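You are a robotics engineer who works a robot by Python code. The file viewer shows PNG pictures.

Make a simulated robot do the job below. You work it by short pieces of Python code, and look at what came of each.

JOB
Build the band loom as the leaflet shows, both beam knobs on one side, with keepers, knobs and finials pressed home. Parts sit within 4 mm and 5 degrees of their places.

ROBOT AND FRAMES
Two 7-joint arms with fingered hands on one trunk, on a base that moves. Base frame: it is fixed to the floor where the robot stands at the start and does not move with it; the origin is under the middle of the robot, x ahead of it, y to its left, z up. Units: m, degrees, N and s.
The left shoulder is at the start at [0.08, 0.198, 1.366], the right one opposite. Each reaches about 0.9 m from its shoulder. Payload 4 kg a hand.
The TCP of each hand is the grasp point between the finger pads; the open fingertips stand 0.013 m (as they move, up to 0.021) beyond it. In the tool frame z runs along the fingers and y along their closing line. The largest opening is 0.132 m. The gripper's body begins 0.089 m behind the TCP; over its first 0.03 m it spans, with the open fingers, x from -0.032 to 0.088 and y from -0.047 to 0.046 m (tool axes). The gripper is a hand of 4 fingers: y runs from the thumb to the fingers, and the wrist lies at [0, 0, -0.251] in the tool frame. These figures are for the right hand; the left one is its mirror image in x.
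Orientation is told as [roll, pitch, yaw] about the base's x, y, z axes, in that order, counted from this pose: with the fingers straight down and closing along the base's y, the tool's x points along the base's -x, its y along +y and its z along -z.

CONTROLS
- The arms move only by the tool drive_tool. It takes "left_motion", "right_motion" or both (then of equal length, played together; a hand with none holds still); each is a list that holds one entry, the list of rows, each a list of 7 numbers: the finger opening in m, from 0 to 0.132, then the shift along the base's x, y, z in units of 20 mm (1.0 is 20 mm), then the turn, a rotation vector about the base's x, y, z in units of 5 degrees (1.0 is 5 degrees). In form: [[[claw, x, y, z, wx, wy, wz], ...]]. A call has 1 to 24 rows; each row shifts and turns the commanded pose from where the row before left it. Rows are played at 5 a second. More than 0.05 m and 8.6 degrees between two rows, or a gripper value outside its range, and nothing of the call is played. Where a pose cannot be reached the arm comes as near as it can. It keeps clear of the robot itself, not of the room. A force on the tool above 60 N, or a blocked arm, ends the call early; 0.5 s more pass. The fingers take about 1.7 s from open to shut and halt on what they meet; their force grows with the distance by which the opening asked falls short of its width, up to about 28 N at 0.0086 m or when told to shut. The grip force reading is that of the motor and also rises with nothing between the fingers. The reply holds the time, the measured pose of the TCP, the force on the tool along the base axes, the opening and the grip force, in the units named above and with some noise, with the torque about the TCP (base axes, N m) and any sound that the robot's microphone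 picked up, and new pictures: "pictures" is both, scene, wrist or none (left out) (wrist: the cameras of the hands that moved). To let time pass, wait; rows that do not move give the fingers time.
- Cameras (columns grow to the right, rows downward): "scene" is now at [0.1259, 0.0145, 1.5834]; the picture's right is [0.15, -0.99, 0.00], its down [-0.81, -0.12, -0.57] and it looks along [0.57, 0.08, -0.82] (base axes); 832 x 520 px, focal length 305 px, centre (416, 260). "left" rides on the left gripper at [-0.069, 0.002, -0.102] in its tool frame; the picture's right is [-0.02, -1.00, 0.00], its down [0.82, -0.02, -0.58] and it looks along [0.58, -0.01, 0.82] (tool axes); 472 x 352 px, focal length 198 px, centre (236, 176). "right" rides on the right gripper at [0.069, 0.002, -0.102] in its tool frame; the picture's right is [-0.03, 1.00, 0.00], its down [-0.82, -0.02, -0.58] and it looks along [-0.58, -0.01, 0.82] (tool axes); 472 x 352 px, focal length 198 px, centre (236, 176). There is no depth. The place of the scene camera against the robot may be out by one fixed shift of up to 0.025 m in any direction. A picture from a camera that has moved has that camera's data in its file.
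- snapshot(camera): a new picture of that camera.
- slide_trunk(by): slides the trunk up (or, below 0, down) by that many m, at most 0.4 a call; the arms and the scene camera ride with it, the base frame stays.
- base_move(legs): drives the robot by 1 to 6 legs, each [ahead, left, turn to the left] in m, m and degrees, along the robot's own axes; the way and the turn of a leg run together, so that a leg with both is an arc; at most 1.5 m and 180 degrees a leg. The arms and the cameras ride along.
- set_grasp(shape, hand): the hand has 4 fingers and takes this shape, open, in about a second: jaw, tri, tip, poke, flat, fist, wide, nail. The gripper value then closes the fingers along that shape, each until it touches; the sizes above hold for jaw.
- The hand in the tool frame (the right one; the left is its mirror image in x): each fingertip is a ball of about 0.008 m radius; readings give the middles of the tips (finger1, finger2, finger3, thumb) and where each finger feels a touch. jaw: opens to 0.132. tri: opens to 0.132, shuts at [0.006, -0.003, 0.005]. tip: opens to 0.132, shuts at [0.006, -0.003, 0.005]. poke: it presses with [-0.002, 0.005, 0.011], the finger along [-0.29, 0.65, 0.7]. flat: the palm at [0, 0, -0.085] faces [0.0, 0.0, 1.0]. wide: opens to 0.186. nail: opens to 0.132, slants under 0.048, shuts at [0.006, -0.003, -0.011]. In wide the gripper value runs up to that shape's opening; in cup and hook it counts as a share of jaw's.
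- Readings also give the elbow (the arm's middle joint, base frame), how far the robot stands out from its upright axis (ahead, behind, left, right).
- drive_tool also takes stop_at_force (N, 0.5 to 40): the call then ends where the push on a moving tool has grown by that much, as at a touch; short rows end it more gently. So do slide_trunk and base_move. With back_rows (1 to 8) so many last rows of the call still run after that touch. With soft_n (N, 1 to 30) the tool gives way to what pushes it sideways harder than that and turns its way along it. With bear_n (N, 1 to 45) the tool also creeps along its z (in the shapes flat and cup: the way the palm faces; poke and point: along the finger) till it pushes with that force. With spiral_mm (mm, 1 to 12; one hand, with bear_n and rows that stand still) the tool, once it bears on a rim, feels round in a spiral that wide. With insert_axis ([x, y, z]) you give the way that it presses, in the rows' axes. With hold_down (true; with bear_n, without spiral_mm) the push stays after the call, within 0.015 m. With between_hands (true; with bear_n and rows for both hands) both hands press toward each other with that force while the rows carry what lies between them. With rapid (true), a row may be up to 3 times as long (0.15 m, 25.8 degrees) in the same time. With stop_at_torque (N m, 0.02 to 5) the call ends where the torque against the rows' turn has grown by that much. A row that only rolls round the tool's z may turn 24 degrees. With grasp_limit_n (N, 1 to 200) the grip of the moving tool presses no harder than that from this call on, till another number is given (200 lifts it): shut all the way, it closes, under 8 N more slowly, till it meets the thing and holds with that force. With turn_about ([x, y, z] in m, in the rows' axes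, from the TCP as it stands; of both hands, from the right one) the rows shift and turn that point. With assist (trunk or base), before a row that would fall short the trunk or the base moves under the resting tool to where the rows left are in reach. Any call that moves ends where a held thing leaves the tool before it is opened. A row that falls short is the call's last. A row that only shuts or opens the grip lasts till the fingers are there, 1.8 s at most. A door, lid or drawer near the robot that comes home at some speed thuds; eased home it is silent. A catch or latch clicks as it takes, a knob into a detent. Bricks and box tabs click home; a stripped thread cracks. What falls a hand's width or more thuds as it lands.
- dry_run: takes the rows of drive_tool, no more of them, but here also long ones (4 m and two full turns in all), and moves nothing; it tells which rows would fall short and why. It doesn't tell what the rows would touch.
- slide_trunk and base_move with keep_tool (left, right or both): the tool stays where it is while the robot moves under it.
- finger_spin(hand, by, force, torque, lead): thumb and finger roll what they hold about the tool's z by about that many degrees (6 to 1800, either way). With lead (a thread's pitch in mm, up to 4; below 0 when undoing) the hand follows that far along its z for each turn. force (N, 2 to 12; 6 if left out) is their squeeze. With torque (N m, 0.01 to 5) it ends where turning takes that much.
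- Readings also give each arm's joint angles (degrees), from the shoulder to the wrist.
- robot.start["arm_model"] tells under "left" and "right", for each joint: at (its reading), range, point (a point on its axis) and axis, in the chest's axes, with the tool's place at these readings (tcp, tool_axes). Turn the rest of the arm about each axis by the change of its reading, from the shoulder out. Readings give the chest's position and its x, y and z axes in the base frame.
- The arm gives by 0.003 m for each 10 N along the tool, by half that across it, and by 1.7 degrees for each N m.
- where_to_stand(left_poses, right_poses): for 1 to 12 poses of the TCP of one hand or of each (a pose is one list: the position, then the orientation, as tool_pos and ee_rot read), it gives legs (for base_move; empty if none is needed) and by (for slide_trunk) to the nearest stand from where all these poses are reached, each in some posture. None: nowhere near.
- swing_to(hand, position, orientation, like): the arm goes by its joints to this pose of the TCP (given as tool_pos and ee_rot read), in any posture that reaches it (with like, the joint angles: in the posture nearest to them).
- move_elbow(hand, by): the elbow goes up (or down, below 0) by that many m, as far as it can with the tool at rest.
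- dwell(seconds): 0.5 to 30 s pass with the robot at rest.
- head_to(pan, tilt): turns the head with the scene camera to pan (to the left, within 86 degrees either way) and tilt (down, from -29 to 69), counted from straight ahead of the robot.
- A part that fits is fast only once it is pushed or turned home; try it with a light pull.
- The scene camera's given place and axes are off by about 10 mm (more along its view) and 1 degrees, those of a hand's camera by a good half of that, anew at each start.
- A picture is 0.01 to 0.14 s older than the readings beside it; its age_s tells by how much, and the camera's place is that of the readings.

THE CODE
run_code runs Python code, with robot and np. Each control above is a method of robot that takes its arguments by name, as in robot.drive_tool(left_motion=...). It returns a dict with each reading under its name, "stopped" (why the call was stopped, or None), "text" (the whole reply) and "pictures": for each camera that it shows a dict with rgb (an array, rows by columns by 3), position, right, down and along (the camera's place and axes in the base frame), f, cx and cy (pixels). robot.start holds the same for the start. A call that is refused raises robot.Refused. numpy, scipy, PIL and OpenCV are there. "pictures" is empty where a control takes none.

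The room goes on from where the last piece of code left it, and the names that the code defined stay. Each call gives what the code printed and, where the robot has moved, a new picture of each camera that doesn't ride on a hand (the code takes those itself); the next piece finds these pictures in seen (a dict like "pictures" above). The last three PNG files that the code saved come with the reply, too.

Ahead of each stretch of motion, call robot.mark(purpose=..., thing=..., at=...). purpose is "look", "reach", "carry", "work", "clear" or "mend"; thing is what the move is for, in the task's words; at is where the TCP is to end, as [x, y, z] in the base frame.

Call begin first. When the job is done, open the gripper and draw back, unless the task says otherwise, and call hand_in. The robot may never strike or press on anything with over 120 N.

Request:
begin()

```text
The code runs in /workdir/runs/start0.
time_s: 0.0
left_tool_pos: [0.4099, 0.337, 0.9876]
left_ee_rot: [0.1, 0.0, 0.0]
left_force: [0.1, 0.5, -0.8]
left_ft_torque: [-0.04, 0.0, 0.04]
left_gripper_width: 0.1318
left_grip_force: 0.1
left_shape: jaw
left_fingertips: [[-0.0183, 0.0734, 0.0049], [0.0184, 0.0736, 0.0047], [0.0178, -0.0741, 0.0054], [-0.0181, -0.0738, 0.0049]]
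left_joint angles: [22.9, -34.8, 87.9, 59.4, 59.3, -147.1, 126.5]
left_elbow: [0.132, 0.2233, 1.1573]
right_tool_pos: [0.3123, -0.0596, 0.9871]
right_ee_rot: [0.0, 0.1, 0.0]
right_force: [-0.3, -0.1, -0.9]
right_ft_torque: [-0.01, -0.01, 0.0]
right_gripper_width: 0.1317
right_grip_force: 0.1
right_shape: jaw
right_fingertips: [[0.0174, 0.0743, 0.0053], [-0.0179, 0.0736, 0.005], [-0.0183, -0.0737, 0.0043], [0.0176, -0.0743, 0.0057]]
right_joint angles: [-30.6, -50.2, 78.6, 89.6, 106.1, 163.5, 46.8]
right_elbow: [0.0633, -0.2065, 1.1286]
trunk travel left (down, up): [-0.775, 0.065]
robot x, y, heading: [-0.0006, 0.0049, -0.0]
stands out: [0.504, 0.275, 0.42, 0.342]
chest position: [0.0018, 0.0011, 1.365]
chest axes: [[1.0, 0.0, -0.001], [0.0, 1.0, -0.0004], [0.001, 0.0004, 1.0]]
head pan, tilt: [8.4, 54.9]
at 0 s; pictures: scene
```

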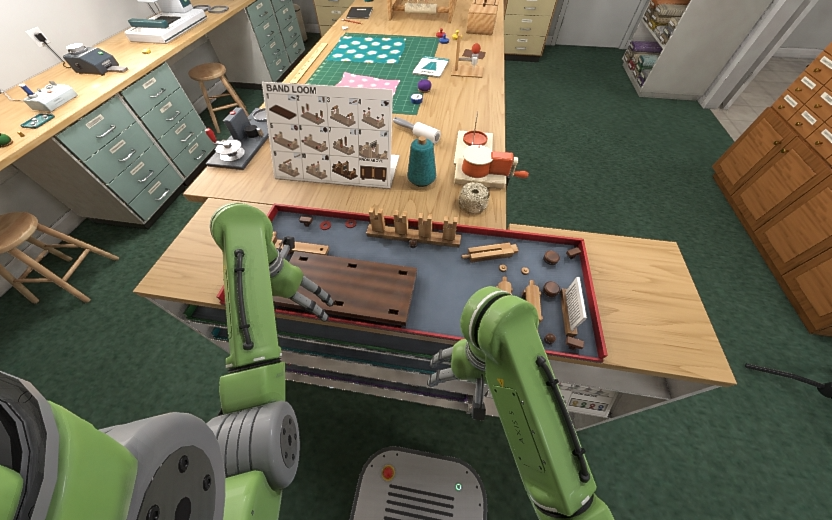

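```python
from PIL import Image
import cv2
print(robot.start.keys())
print(robot.start['arm_model'])
s=robot.snapshot(camera='scene')
p=s['pictures']['scene']
print({k:v for k,v in p.items() if k!='rgb'})
def save(a,name,scale=1,box=None):
    if box: a=a[box[1]:box[3],box[0]:box[2]]
    a=cv2.resize(a,None,fx=scale,fy=scale,interpolation=cv2.INTER_CUBIC)
    Image.fromarray(a).save(name)
save(p['rgb'],'leaf.png',8,(255,75,405,195))
save(p['rgb'],'tray.png',4,(210,190,620,370))
l=robot.snapshot(camera='left')['pictures']['left']; r=robot.snapshot(camera='right')['pictures']['right']
save(np.hstack([l['rgb'],r['rgb']]),'hands.png',2)
```

```text
dict_keys(['stopped', 'text', 'time_s', 'left_tool_pos', 'left_ee_rot', 'left_force', 'left_ft_torque', 'left_gripper_width', 'left_grip_force', 'left_shape', 'left_fingertips', 'left_joint angles', 'left_elbow', 'right_tool_pos', 'right_ee_rot', 'right_force', 'right_ft_torque', 'right_gripper_width', 'right_grip_force', 'right_shape', 'right_fingertips', 'right_joint angles', 'right_elbow', 'trunk travel left (down, up)', 'robot x, y, heading', 'stands out', 'chest position', 'chest axes', 'head pan, tilt', 'pictures', 'arm_model'])
{'left': {'at': [22.88, -34.82, 87.88, 59.36, 59.35, -147.08, 126.48], 'range': [[-107.0, 107.0], [-66.0, 124.0], [-26.0, 95.0], [2.0, 147.0], [-164.0, 164.0], [-164.0, 164.0], [-172.0, 172.0]], 'point': [[0.0785, 0.1969, 0.1004], [0.0786, 0.197, 0.0003], [-0.0096, 0.1597, -0.1377], [0.1341, 0.2204, -0.2096], [0.2299, 0.2608, -0.2056], [0.4065, 0.3353, -0.1263], [0.4067, 0.3355, -0.1963]], 'axis': [[-0.001, -0.0004, 1.0], [0.3888, -0.9213, 0.0], [0.3888, -0.9213, 0.0], [0.3888, -0.9213, 0.0], [-0.8513, -0.3592, -0.3823], [-0.5166, -0.6972, 0.4971], [-0.0025, -0.0025, 1.0]], 'slides': [False, False,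 False, False, False, False, False], 'tcp': [0.4072, 0.336, -0.3776], 'tool_axes': [[-1.0, 0.0007, -0.0025], [0.0007, 1.0, 0.0025], [0.0025, 0.0025, -1.0]]}, 'right': {'at': [-30.62, -50.23, 78.61, 89.58, 106.13, 163.53, 46.76], 'range': [[-107.0, 107.0], [-66.0, 124.0], [-26.0, 95.0], [2.0, 147.0], [-164.0, 164.0], [-164.0, 164.0], [-172.0, 172.0]], 'point': [[0.0785, -0.1981, 0.1002], [0.0786, -0.1981, 0.0001], [-0.0324, -0.2638, -0.1074], [0.0638, -0.2069, -0.2379], [0.1525, -0.1544, -0.2239], [0.3101, -0.0611, -0.1264], [0.3102, -0.0611, -0.1964]], 'axis': [[0.001, 0.0004, -1.0], [0.5093, -0.8606, 0.0002], [0.5093, -0.8606, 0.0002], [0.5093, -0.8606, 0.0002], [0.7596, 0.4496, 0.47], [0.5939, 0.631, -0.4992], [0.0012, 0.0004, -1.0]], 'slides': [False, False, False, False, False, False, False], 'tcp': [0.3104, -0.061, -0.3777], 'tool_axes': [[-1.0, 0.0001, -0.0012], [0.0001, 1.0, 0.0004], [0.0012, 0.0004, -1.0]]}}
{'position': array([0.1259, 0.0145, 1.5834]), 'right': array([ 1.455e-01, -9.894e-01,  3.000e-04]), 'down': array([-0.8096, -0.1192, -0.5747]), 'along': array([ 0.5686,  0.0834, -0.8184]), 'f': 305.0, 'cx': 416.0, 'cy': 260.0, 'age_s': 0.029}
at 0 s; pictures: leaf.png, tray.png, hands.png
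```

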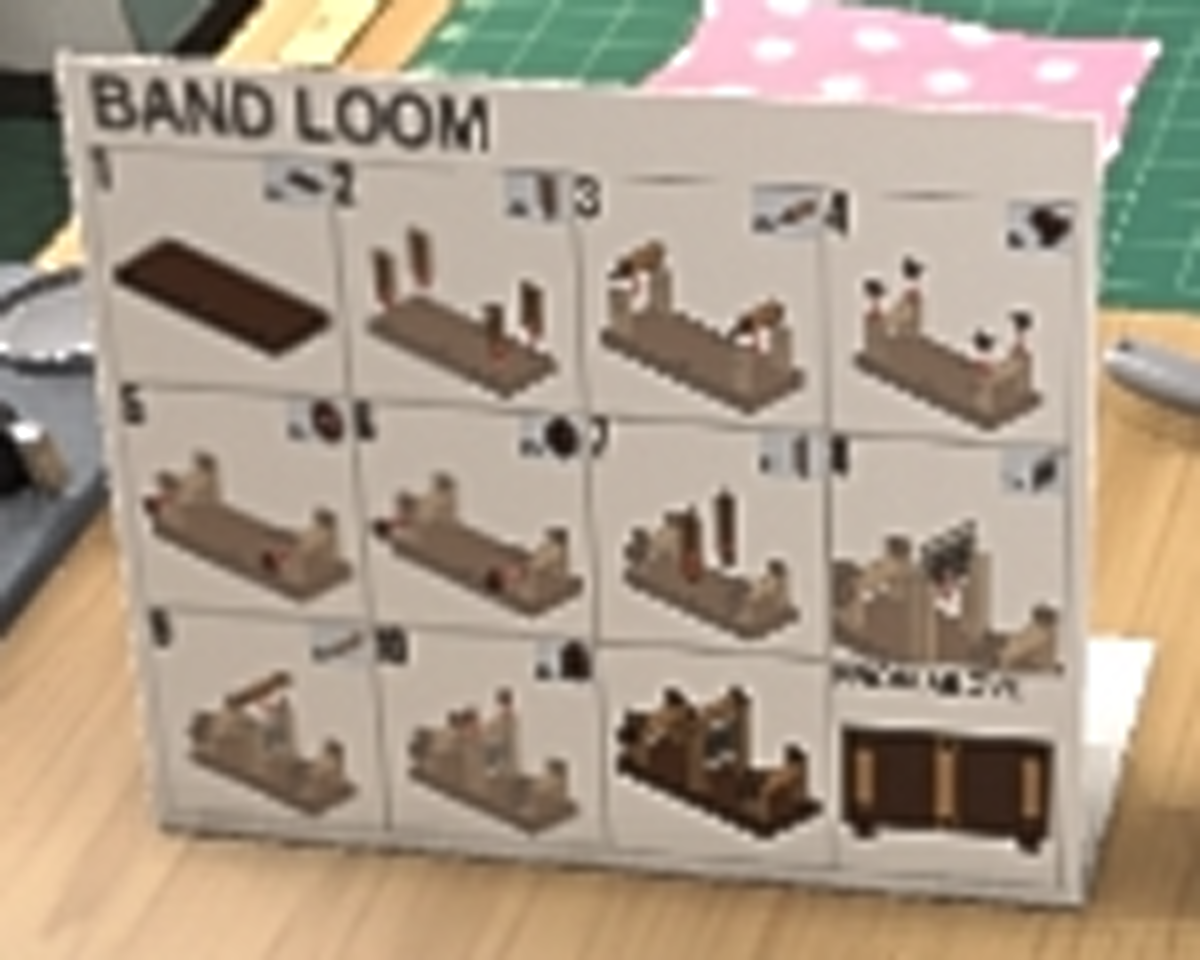

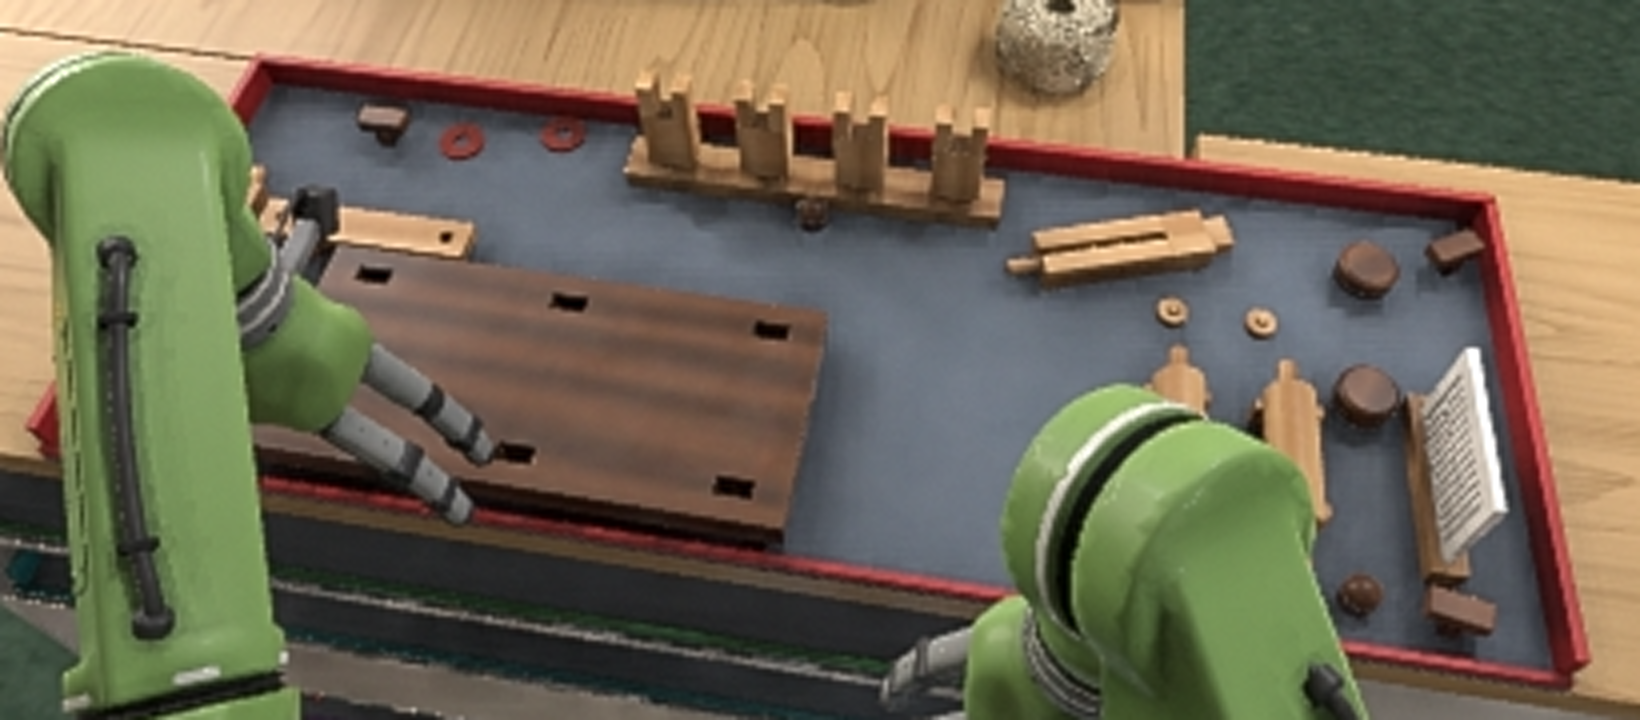

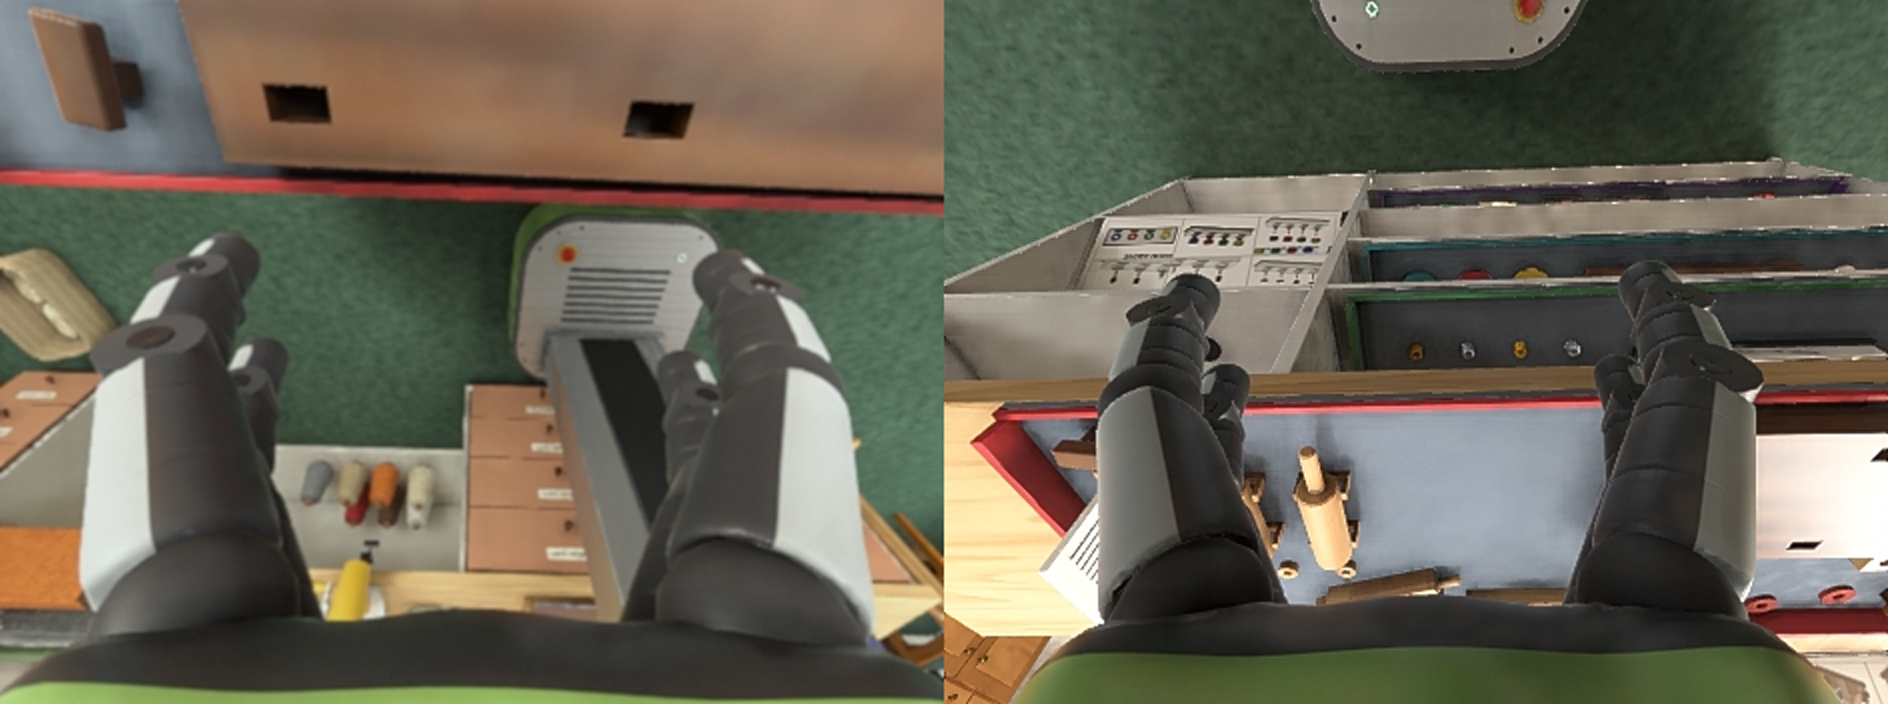

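```python
import time, json
from scipy.spatial.transform import Rotation as Rot
np.set_printoptions(precision=4,suppress=True,linewidth=150)
def snap(cam,n=1):
    acc=None;ps=[]
    for i in range(n):
        s=robot.snapshot(camera=cam); p=s['pictures'][cam]; ps.append(p)
        acc=p['rgb'].astype(float) if acc is None else acc+p['rgb']
    q=dict(p); q['rgb']=np.clip(acc/n+.5,0,255).astype(np.uint8)
    for k in ['position','right','down','along']: q[k]=np.mean([np.array(x[k]) for x in ps],0)
    q['state']={k:v for k,v in s.items() if k not in('pictures','text')}
    return q
def ray(p,u,v):
    d=np.array(p['along'])+np.array(p['right'])*(u-p['cx'])/p['f']+np.array(p['down'])*(v-p['cy'])/p['f']
    return np.array(p['position']),d/np.linalg.norm(d)
def onz(p,u,v,z):
    o,d=ray(p,u,v); return o+d*(z-o[2])/d[2]
def proj(p,X):
    X=np.asarray(X,float)-p['position']; z=X@p['along']
    return np.stack([p['cx']+p['f']*(X@p['right'])/z,p['cy']+p['f']*(X@p['down'])/z],-1)
def tri(obs):
    A=np.zeros((3,3));b=np.zeros(3);rs=[]
    for p,u,v in obs:
        o,d=ray(p,u,v);M=np.eye(3)-np.outer(d,d);A+=M;b+=M@o;rs.append((o,M))
    X=np.linalg.solve(A,b)
    return X,[round(float(np.linalg.norm(M@(X-o))),4) for o,M in rs]
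S0=snap('scene',8);L0=snap('left',4);R0=snap('right',4)
print(S0['state'].keys())
print(tri([(S0,210+515/4,190+453/4),(L0,659/2,119/2)]))
print(tri([(S0,210+772/4,190+329/4),(R0,(1803-944)/2,545/2)]))
print(tri([(S0,210+569/4,190+301/4),(R0,(1803-944)/2,545/2)]))
print(tri([(S0,210+1172/4,190+311/4),(R0,(1347-944)/2,570/2)]))
print(tri([(S0,210+1261/4,190+322/4),(R0,(1289-944)/2,570/2)]))
print(tri([(S0,210+562/4,190+133/4),(R0,(1760-944)/2,604/2)]))
save(S0['rgb'],'leaf.png',8,(255,75,405,195))
save(S0['rgb'],'tray.png',7,(400,190,620,370))
```

```text
dict_keys(['stopped', 'taken'])
(array([0.4569, 0.2573, 0.8834]), [0.0076, 0.0076])
(array([0.4651, 0.1147, 0.9958]), [0.0315, 0.0315])
(array([0.5487, 0.2412, 0.9231]), [0.0055, 0.0055])
(array([ 0.5969, -0.1362,  0.918 ]), [0.0104, 0.0104])
(array([ 0.6018, -0.1922,  0.9139]), [0.0131, 0.0131])
(array([0.7056, 0.2944, 0.9026]), [0.0033, 0.0033])
at 0 s; pictures: leaf.png, tray.png
```

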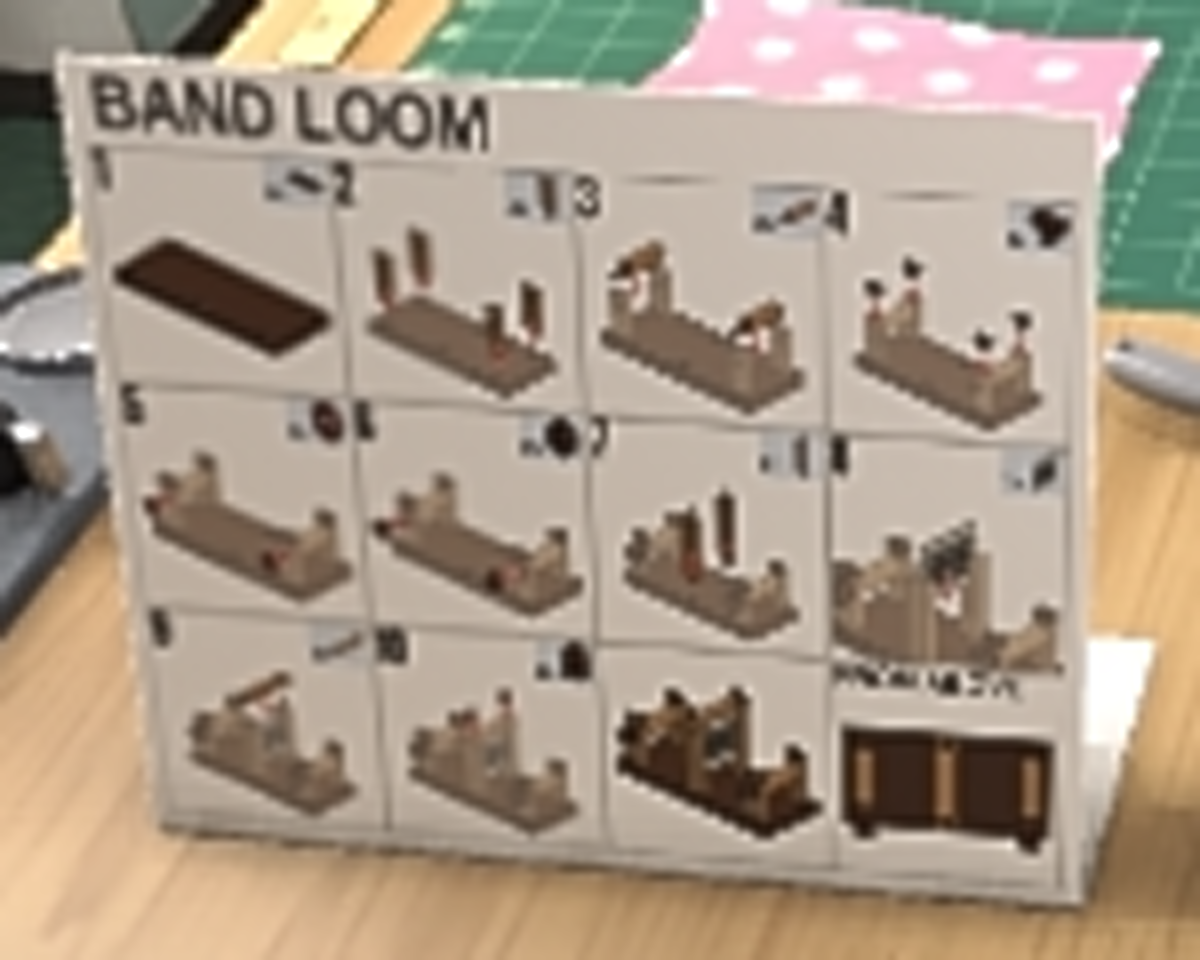

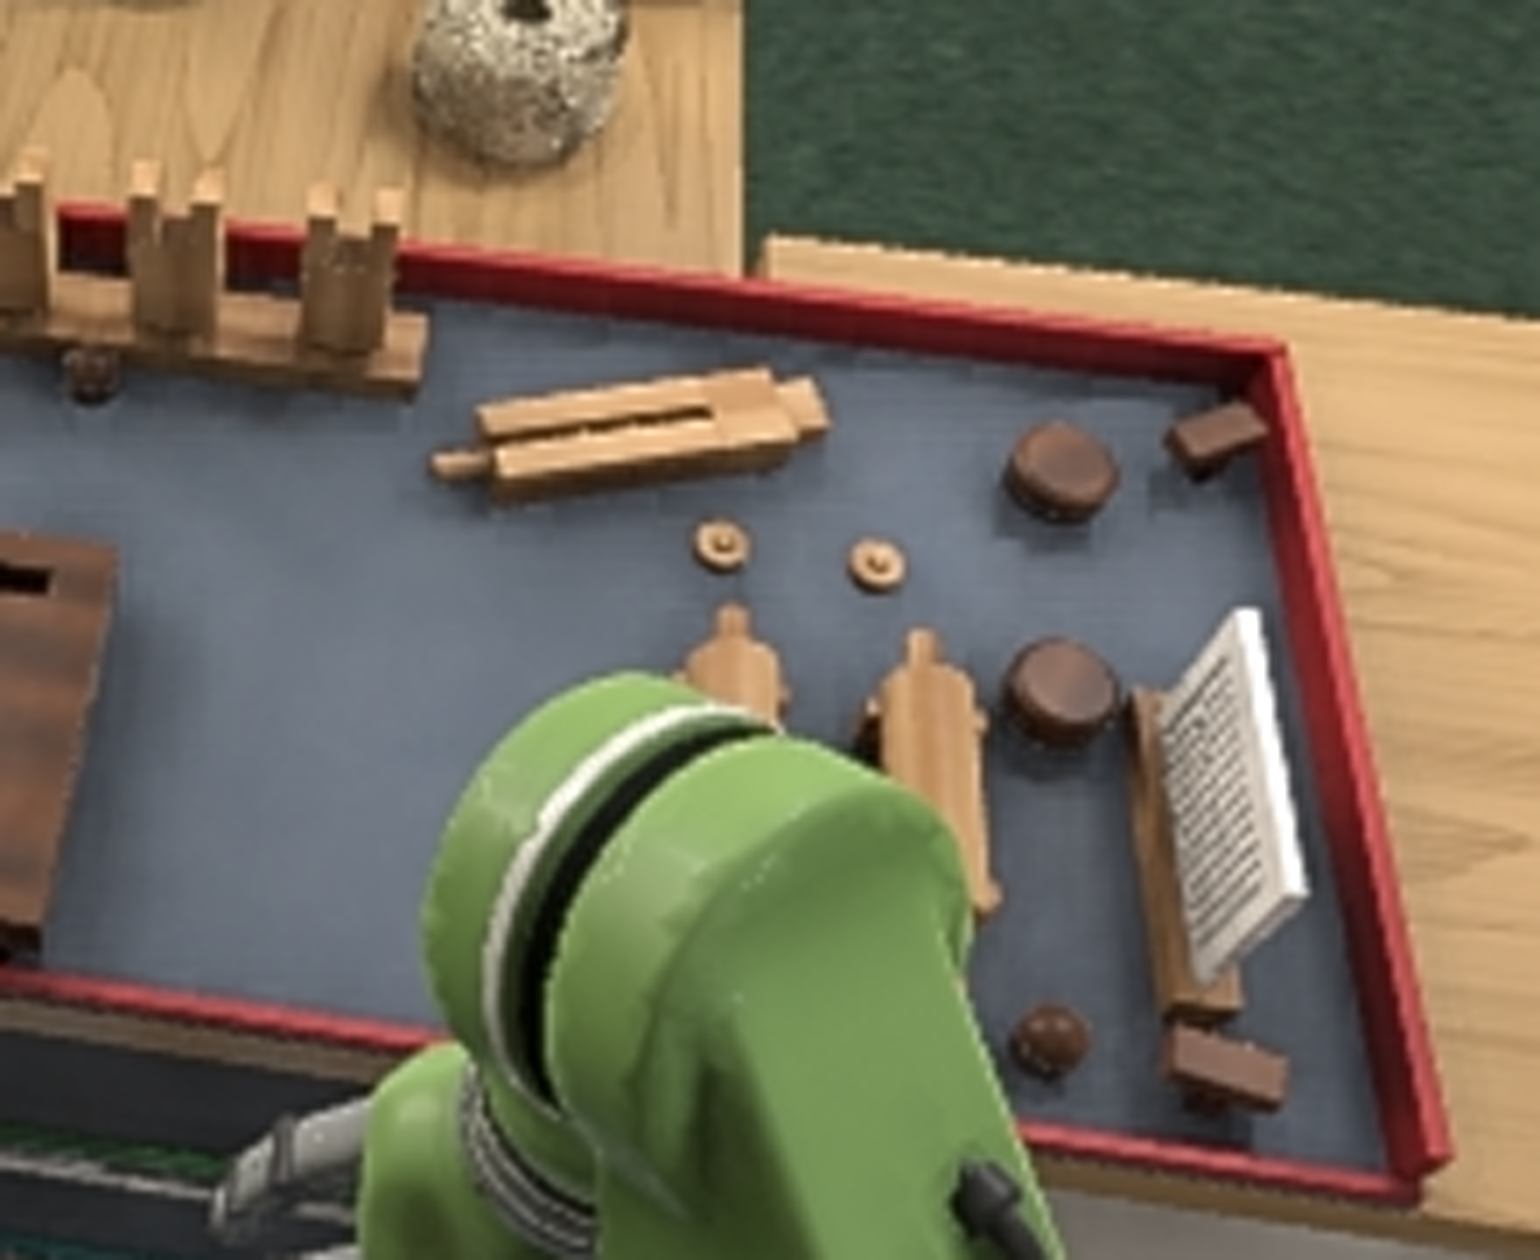

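```python
def T4(u,v): return 210+u/4,190+v/4
for n,(u,v),z in [('mFL',T4(373,273),.9),('mFM',T4(569,301),.9),('mFR',T4(772,329),.9),('mNM',T4(515,453),.9),('mNR',T4(734,486),.9),('bFR',T4(826,311),.9),('bNR',T4(785,529),.9),('bFL',T4(340,247),.9),
   ('up1',T4(670,165),.89),('up4',T4(957,200),.89),('wash1',T4(462,141),.875),('wash2',T4(562,133),.875),('keepFL',T4(384,118),.9),('pin',T4(1008,265),.88),('tenon',T4(1228,230),.89),
   ('knob1',T4(1367,265),.9),('knob2',T4(1367,390),.9),('keepFR',T4(1455,248),.9),('keepNR',T4(1460,607),.9),('fin2',T4(1360,593),.89),('fin1',T4(812,213),.89),('trayFL',T4(260,58),.9),('trayFR',T4(1493,197),.9),('trayNR',T4(1587,660),.9),('trayNL',T4(28,430),.9),
   ('leafL',(275,178),.87),('leafR',(391,188),.87)]:
    print(n,onz(S0,u,v,z))
AM=robot.start['arm_model']
def rotm(ax,deg): ax=np.array(ax,float); return Rot.from_rotvec(ax/np.linalg.norm(ax)*np.radians(deg)).as_matrix()
def fk(h,q,all=False):
    m=AM[h];R=np.eye(3);t=np.zeros(3);pts=[]
    for i in range(7):
        p=np.array(m['point'][i]);pts.append(R@p+t)
        Ri=rotm(m['axis'][i],q[i]-m['at'][i]); ti=p-Ri@p
        t=R@ti+t;R=R@Ri
    P=R@np.array(m['tcp'])+t; Rt=R@np.array(m['tool_axes']).T
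    return (P,Rt,np.array(pts)) if all else (P,Rt)
print(fk('left',AM['left']['at']))
print(S0['state'])
save(R0['rgb'],'r.png',3); save(L0['rgb'],'l.png',3)
save(S0['rgb'],'tray.png',7,(200,190,420,370))
```

```text
mFL [0.5614 0.3916 0.9   ]
mFM [0.5584 0.2522 0.9   ]
mFR [0.5562 0.1126 0.9   ]
mNM [0.4425 0.2553 0.9   ]
mNR [0.4403 0.1162 0.9   ]
bFR [0.5757 0.0791 0.9   ]
bNR [0.4171 0.0807 0.9   ]
bFL [0.5793 0.4223 0.9   ]
up1 [0.6944 0.2137 0.89  ]
up4 [ 0.6922 -0.0003  0.89  ]
wash1 [0.707  0.3819 0.875 ]
wash2 [0.7262 0.3078 0.875 ]
keepFL [0.7001 0.4344 0.9   ]
pin [ 0.6465 -0.0413  0.88  ]
tenon [ 0.693  -0.1943  0.89  ]
knob1 [ 0.6679 -0.285   0.9   ]
knob2 [ 0.566  -0.2743  0.9   ]
keepFR [ 0.6918 -0.3473  0.9   ]
keepNR [ 0.4263 -0.3119  0.9   ]
fin2 [ 0.4309 -0.2597  0.89  ]
fin1 [0.6649 0.1023 0.89  ]
trayFL [0.7468 0.5529 0.9   ]
trayFR [ 0.7429 -0.3811  0.9   ]
trayNR [ 0.4051 -0.3778  0.9   ]
trayNL [0.4134 0.5634 0.9   ]
leafL [0.8984 0.6299 0.87  ]
leafR [0.9073 0.2158 0.87  ]
(array([ 0.4072,  0.336 , -0.3776]), array([[-1.    ,  0.0007,  0.0025],
       [ 0.0007,  1.    ,  0.0025],
       [-0.0025,  0.0025, -1.    ]]))
{'stopped': None, 'taken': ''}
at 0 s; pictures: r.png, l.png, tray.png
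```

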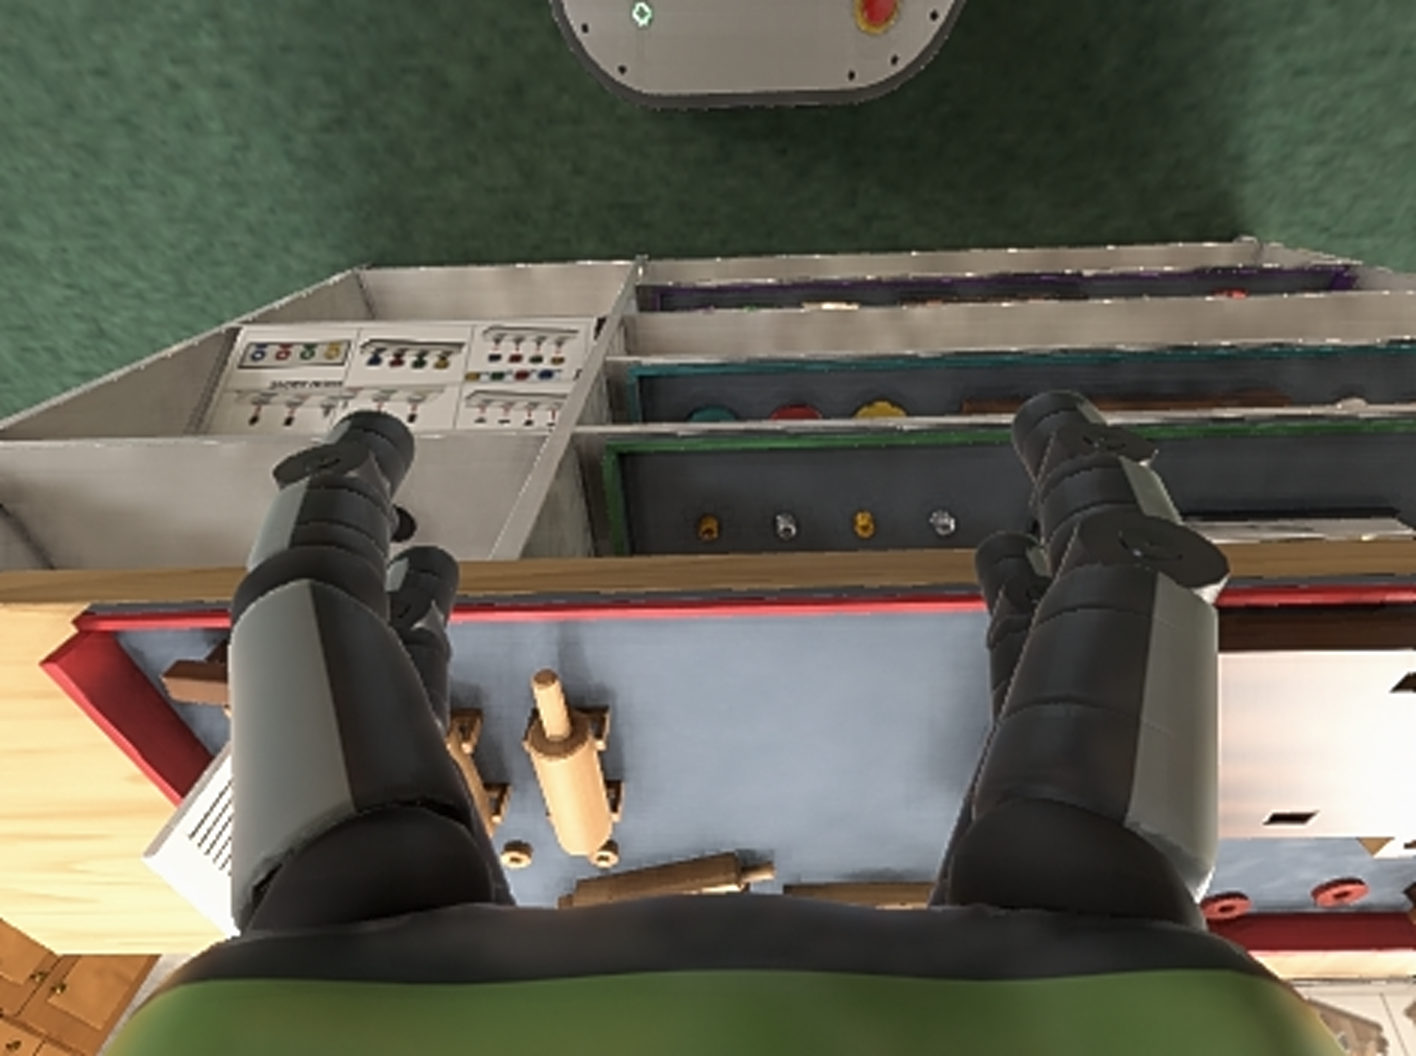

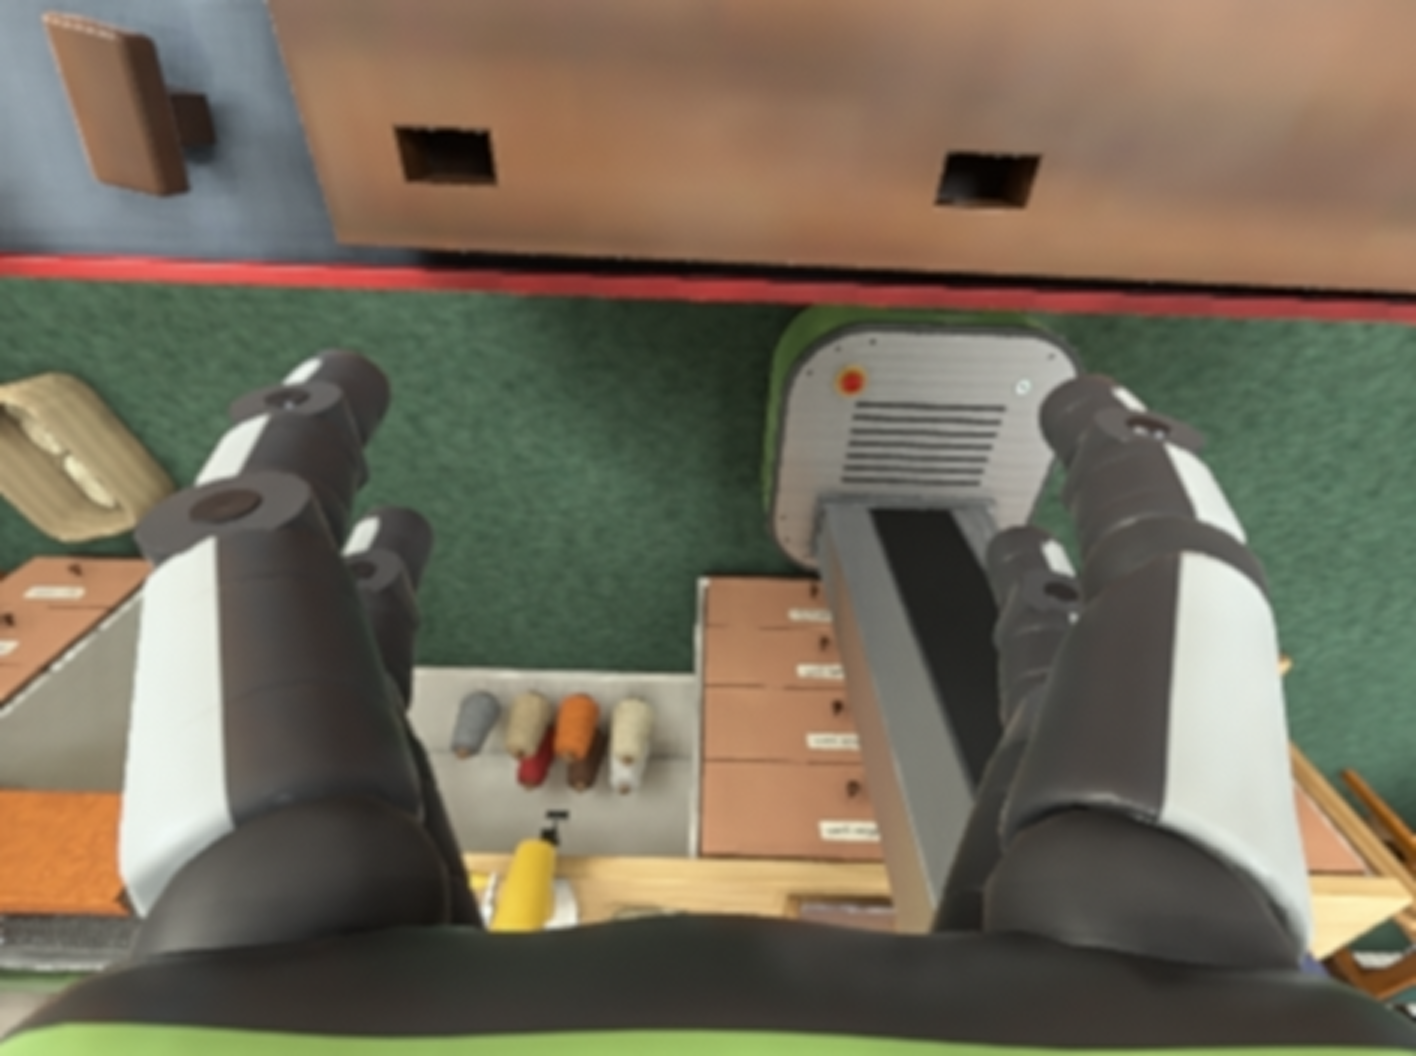

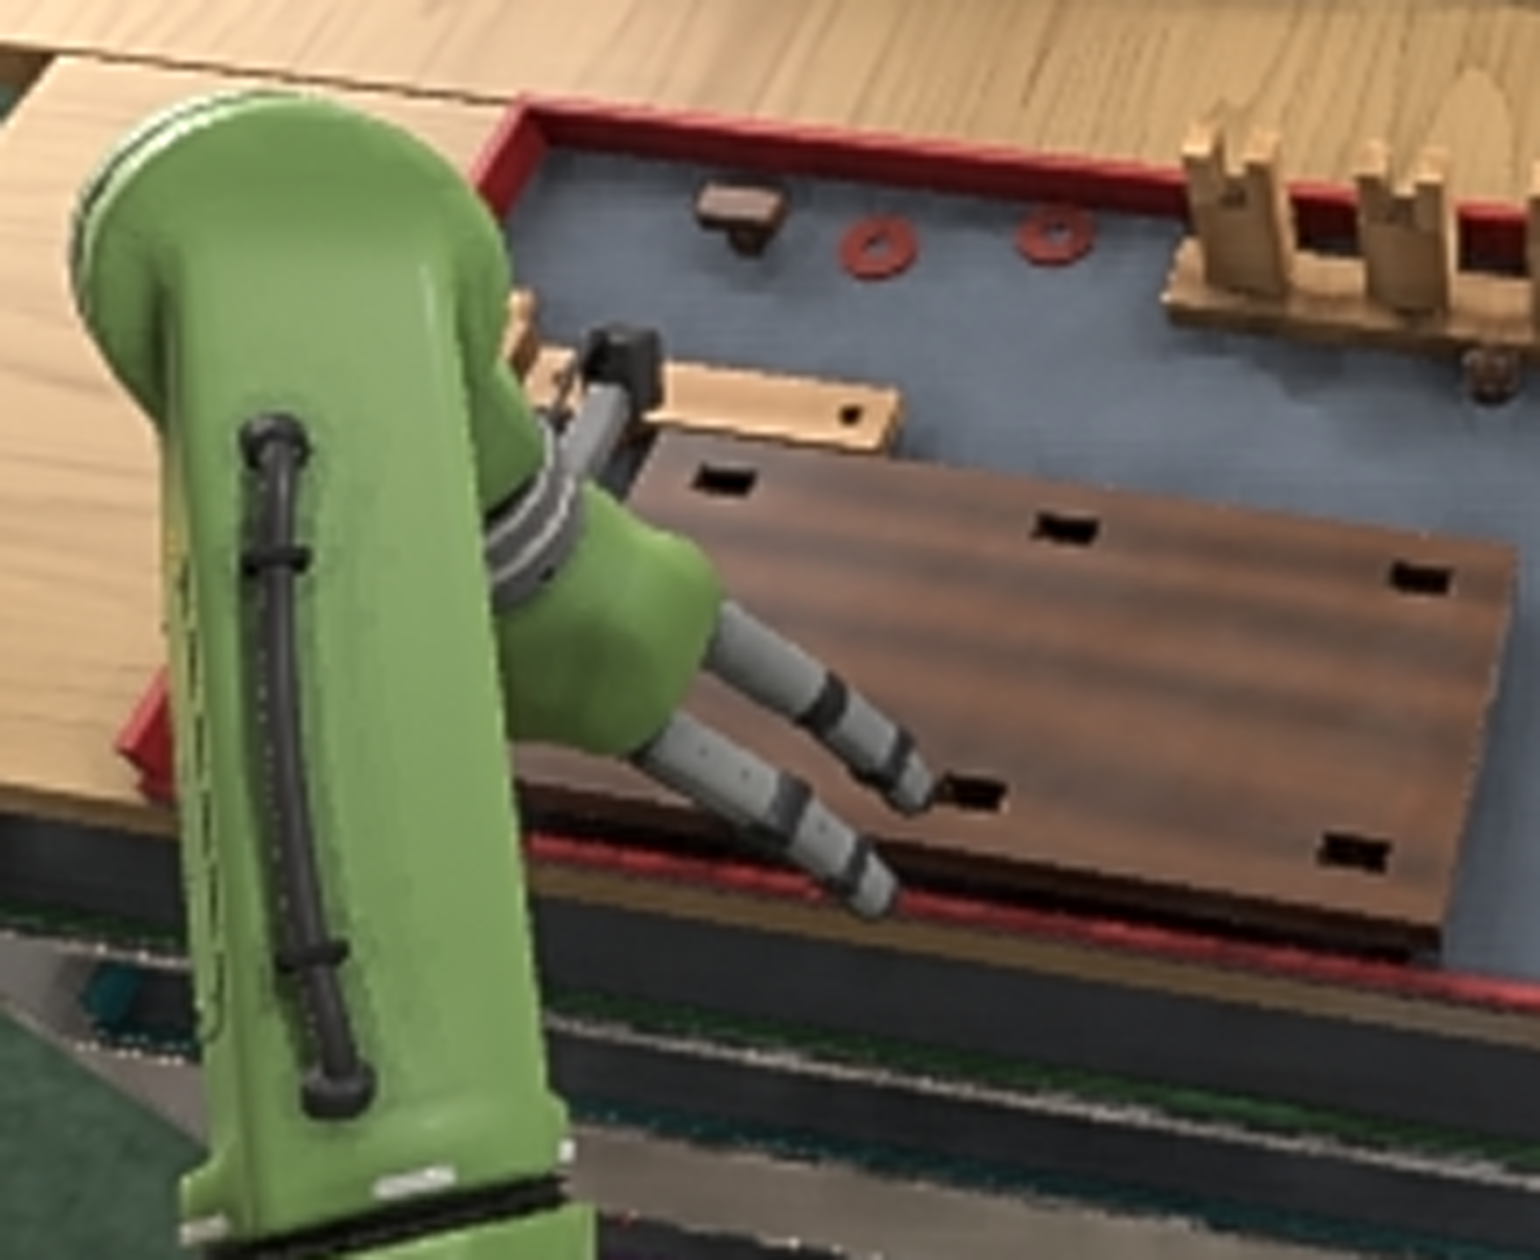

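```python
from scipy.optimize import least_squares
# base lamp and stop button, seen in three cameras
print(tri([(S0,388.5,473),(R0,878/3,12/3),(L0,851/3,382/3)]))
print(tri([(S0,458,487),(R0,642/3,13/3),(L0,1023/3,386/3)]))
for z in (0.25,0.3,0.35): print(z,onz(S0,420,446,z),onz(R0,760/3,104/3,z))
print('cabinet foot',onz(R0,640/3,257/3,0),onz(R0,1250/3,240/3,0),onz(R0,360/3,266/3,0))
print('table edge',onz(S0,135,291,.87),onz(S0,737,383,.87))
R0m=np.diag([-1.,1,-1])
def Rof(rpy): return Rot.from_euler('xyz',rpy,degrees=True).as_matrix()@R0m
def rpyof(R): return Rot.from_matrix(R@R0m).as_euler('xyz',degrees=True)
def ik(h,P,R,q0,chest=np.array([0.0018,0.0011,1.365]),Rc=np.eye(3),w=0.002):
    Pc=Rc.T@(np.array(P)-chest);Rt=Rc.T@R
    lo,hi=np.array(AM[h]['range']).T
    q0=np.clip(q0,lo+1.01,hi-1.01)
    def f(q):
        p,r=fk(h,q); return np.r_[(p-Pc)*1000,Rot.from_matrix(r@Rt.T).as_rotvec()*200,w*(q-q0)]
    s=least_squares(f,q0,bounds=(lo+1,hi-1),max_nfev=60)
    return s.x,float(np.linalg.norm(s.fun[:6]))
for h,P in [('left',[.69,.21,.95]),('right',[.69,0,.95]),('right',[.69,-.35,.89]),('right',[.56,.39,.97]),('left',[.72,.31,.88])]:
  for ch in ([0,0,1.365],[.08,.12,1.3],[.08,.2,1.3]):
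    q,e=ik(h,P,Rof([0,0,0]),np.array(AM[h]['at']),np.array(ch)); print(h,P,ch,q.round(),round(e,1))
```

```text
(array([0.1414, 0.1201, 0.2313]), [0.0273, 0.0245, 0.0081])
(array([ 0.1376, -0.138 ,  0.2268]), [0.0269, 0.0217, 0.0135])
0.25 [0.2135 0.0119 0.25  ] [0.2412 0.0043 0.25  ]
0.3 [0.2102 0.012  0.3   ] [0.2414 0.0006 0.3   ]
0.35 [0.2069 0.0121 0.35  ] [ 0.2415 -0.003   0.35  ]
cabinet foot [ 0.4469 -0.176   0.    ] [0.4472 0.8468 0.    ] [ 0.4487 -0.656   0.    ]
table edge [0.4124 0.8139 0.87  ] [ 0.3945 -0.6691  0.87  ]
left [0.69, 0.21, 0.95] [0, 0, 1.365] [   1.   55.   13.   22.   35. -109.  124.] 0.0
left [0.69, 0.21, 0.95] [0.08, 0.12, 1.3] [ -11.   24.   55.   28.   51. -136.  152.] 0.0
left [0.69, 0.21, 0.95] [0.08, 0.2, 1.3] [ -19.   31.   48.   25.   48. -132.  158.] 0.0
right [0.69, 0, 0.95] [0, 0, 1.365] [-18.  75. -12.  19. 151.  96.  79.] 10.4
right [0.69, 0, 0.95] [0.08, 0.12, 1.3] [ -8.  25.  42.  45. 120. 147.  39.] 0.0
right [0.69, 0, 0.95] [0.08, 0.2, 1.3] [  0.  23.  45.  44. 120. 148.  30.] 0.0
right [0.69, -0.35, 0.89] [0, 0, 1.365] [ 14.  70. -12.  19. 154.  88.  50.] 14.1
right [0.69, -0.35, 0.89] [0.08, 0.12, 1.3] [ 27.  47.  18.  31. 140. 118.  23.] 0.0
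right [0.69, -0.35, 0.89] [0.08, 0.2, 1.3] [ 34.  76. -12.  19. 150.  97.  27.] 6.3
right [0.56, 0.39, 0.97] [0, 0, 1.365] [-51.  77. -12.  19. 158.  79. 118.] 82.1
right [0.56, 0.39, 0.97] [0.08, 0.12, 1.3] [-49.  57.  14.  33. 133. 130.  93.] 0.0
right [0.56, 0.39, 0.97] [0.08, 0.2, 1.3] [-44.  34.  34.  46. 118. 150.  72.] 0.0
left [0.72, 0.31, 0.88] [0, 0, 1.365] [ 10.  69. -12.  19.  24. -83. 104.] 29.5
left [0.72, 0.31, 0.88] [0.08, 0.12, 1.3] [  -1.   30.   39.   29.   41. -120.  132.] 0.0
left [0.72, 0.31, 0.88] [0.08, 0.2, 1.3] [  -9.   33.   36.   27.   40. -119.  139.] 0.0
at 0 s; pictures: none, as the robot has not moved
```

```python
ST={}
def upd(r,show=True):
    global ST
    ST={k:v for k,v in r.items() if k not in('pictures',)}
    if show: brief()
    return r
def brief(hs=('left','right')):
    print('t',ST.get('time_s'),'stopped:',ST.get('stopped'),'base',ST.get('robot x, y, heading'),'chest',ST.get('chest position'))
    for h in hs:
        if h+'_tool_pos' in ST: print(' ',h,ST[h+'_tool_pos'],ST[h+'_ee_rot'],'F',ST[h+'_force'],'T',ST[h+'_ft_torque'],'w',ST[h+'_gripper_width'],'g',ST[h+'_grip_force'],'q',ST[h+'_joint angles'])
PICS={'S0':S0,'L0':L0,'R0':R0}
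for k in PICS: PICS[k]['st']={k2:v for k2,v in robot.start.items() if k2 not in ('pictures','arm_model')}
def shot(name,cam,n=3):
    p=snap(cam,n);p['st']=dict(ST);p['cam']=cam;PICS[name]=p;return p
S0['cam']='scene';L0['cam']='left';R0['cam']='right'
robot.mark(purpose='reach',thing='uprights in the rack',at=[0.50,0.457,0.988])
r=upd(robot.base_move(legs=[[0.09,0.12,0]]))
print(r['text'])
S1=shot('S1','scene');L1=shot('L1','left');R1=shot('R1','right')
save(np.hstack([L1['rgb'],R1['rgb']]),'hands.png',2)
save(S1['rgb'],'tray.png',3,(200,90,720,420))
```

```text
t 2.0 stopped: None base [0.0882, 0.1129, -0.0] chest [0.0937, 0.1191, 1.3647]
  left [0.5026, 0.4532, 0.9856] [0.0, 0.0, -0.2] F [0.0, -0.6, 0.3] T [0.0, -0.05, -0.01] w 0.1318 g 0.1 q [22.9, -34.8, 88.0, 59.2, 59.5, -147.2, 126.5]
  right [0.4049, 0.0567, 0.9858] [-0.1, 0.1, -0.1] F [-0.4, 0.3, 1.0] T [0.02, -0.03, 0.03] w 0.1317 g 0.1 q [-30.7, -50.4, 78.8, 89.5, 106.0, 163.6, 46.7]
time_s: 2.0
left_tool_pos: [0.5026, 0.4532, 0.9856]
left_ee_rot: [0.0, 0.0, -0.2]
left_force: [0.0, -0.6, 0.3]
left_ft_torque: [0.0, -0.05, -0.01]
left_gripper_width: 0.1318
left_grip_force: 0.1
left_shape: jaw
left_fingertips: [[-0.0183, 0.0734, 0.0049], [0.0184, 0.0736, 0.0047], [0.0178, -0.0741, 0.0054], [-0.0181, -0.0738, 0.0049]]
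left_joint angles: [22.9, -34.8, 88.0, 59.2, 59.5, -147.2, 126.5]
left_elbow: [0.2299, 0.3358, 1.1592]
right_tool_pos: [0.4049, 0.0567, 0.9858]
right_ee_rot: [-0.1, 0.1, -0.1]
right_force: [-0.4, 0.3, 1.0]
right_ft_torque: [0.02, -0.03, 0.03]
right_gripper_width: 0.1317
right_grip_force: 0.1
right_shape: jaw
right_fingertips: [[0.0174, 0.0743, 0.0053], [-0.0179, 0.0736, 0.005], [-0.0183, -0.0737, 0.0043], [0.0176, -0.0743, 0.0057]]
right_joint angles: [-30.7, -50.4, 78.8, 89.5, 106.0, 163.6, 46.7]
right_elbow: [0.1565, -0.0903, 1.1286]
trunk travel left (down, up): [-0.775, 0.065]
robot x, y, heading: [0.0882, 0.1129, -0.0]
stands out: [0.505, 0.275, 0.422, 0.34]
chest position: [0.0937, 0.1191, 1.3647]
chest axes: [[1.0, -0.0032, -0.002], [0.0032, 1.0, -0.0018], [0.002, 0.0018, 1.0]]
head pan, tilt: [8.4, 54.9]
at 2 s; pictures: scene, hands.png, tray.png
```

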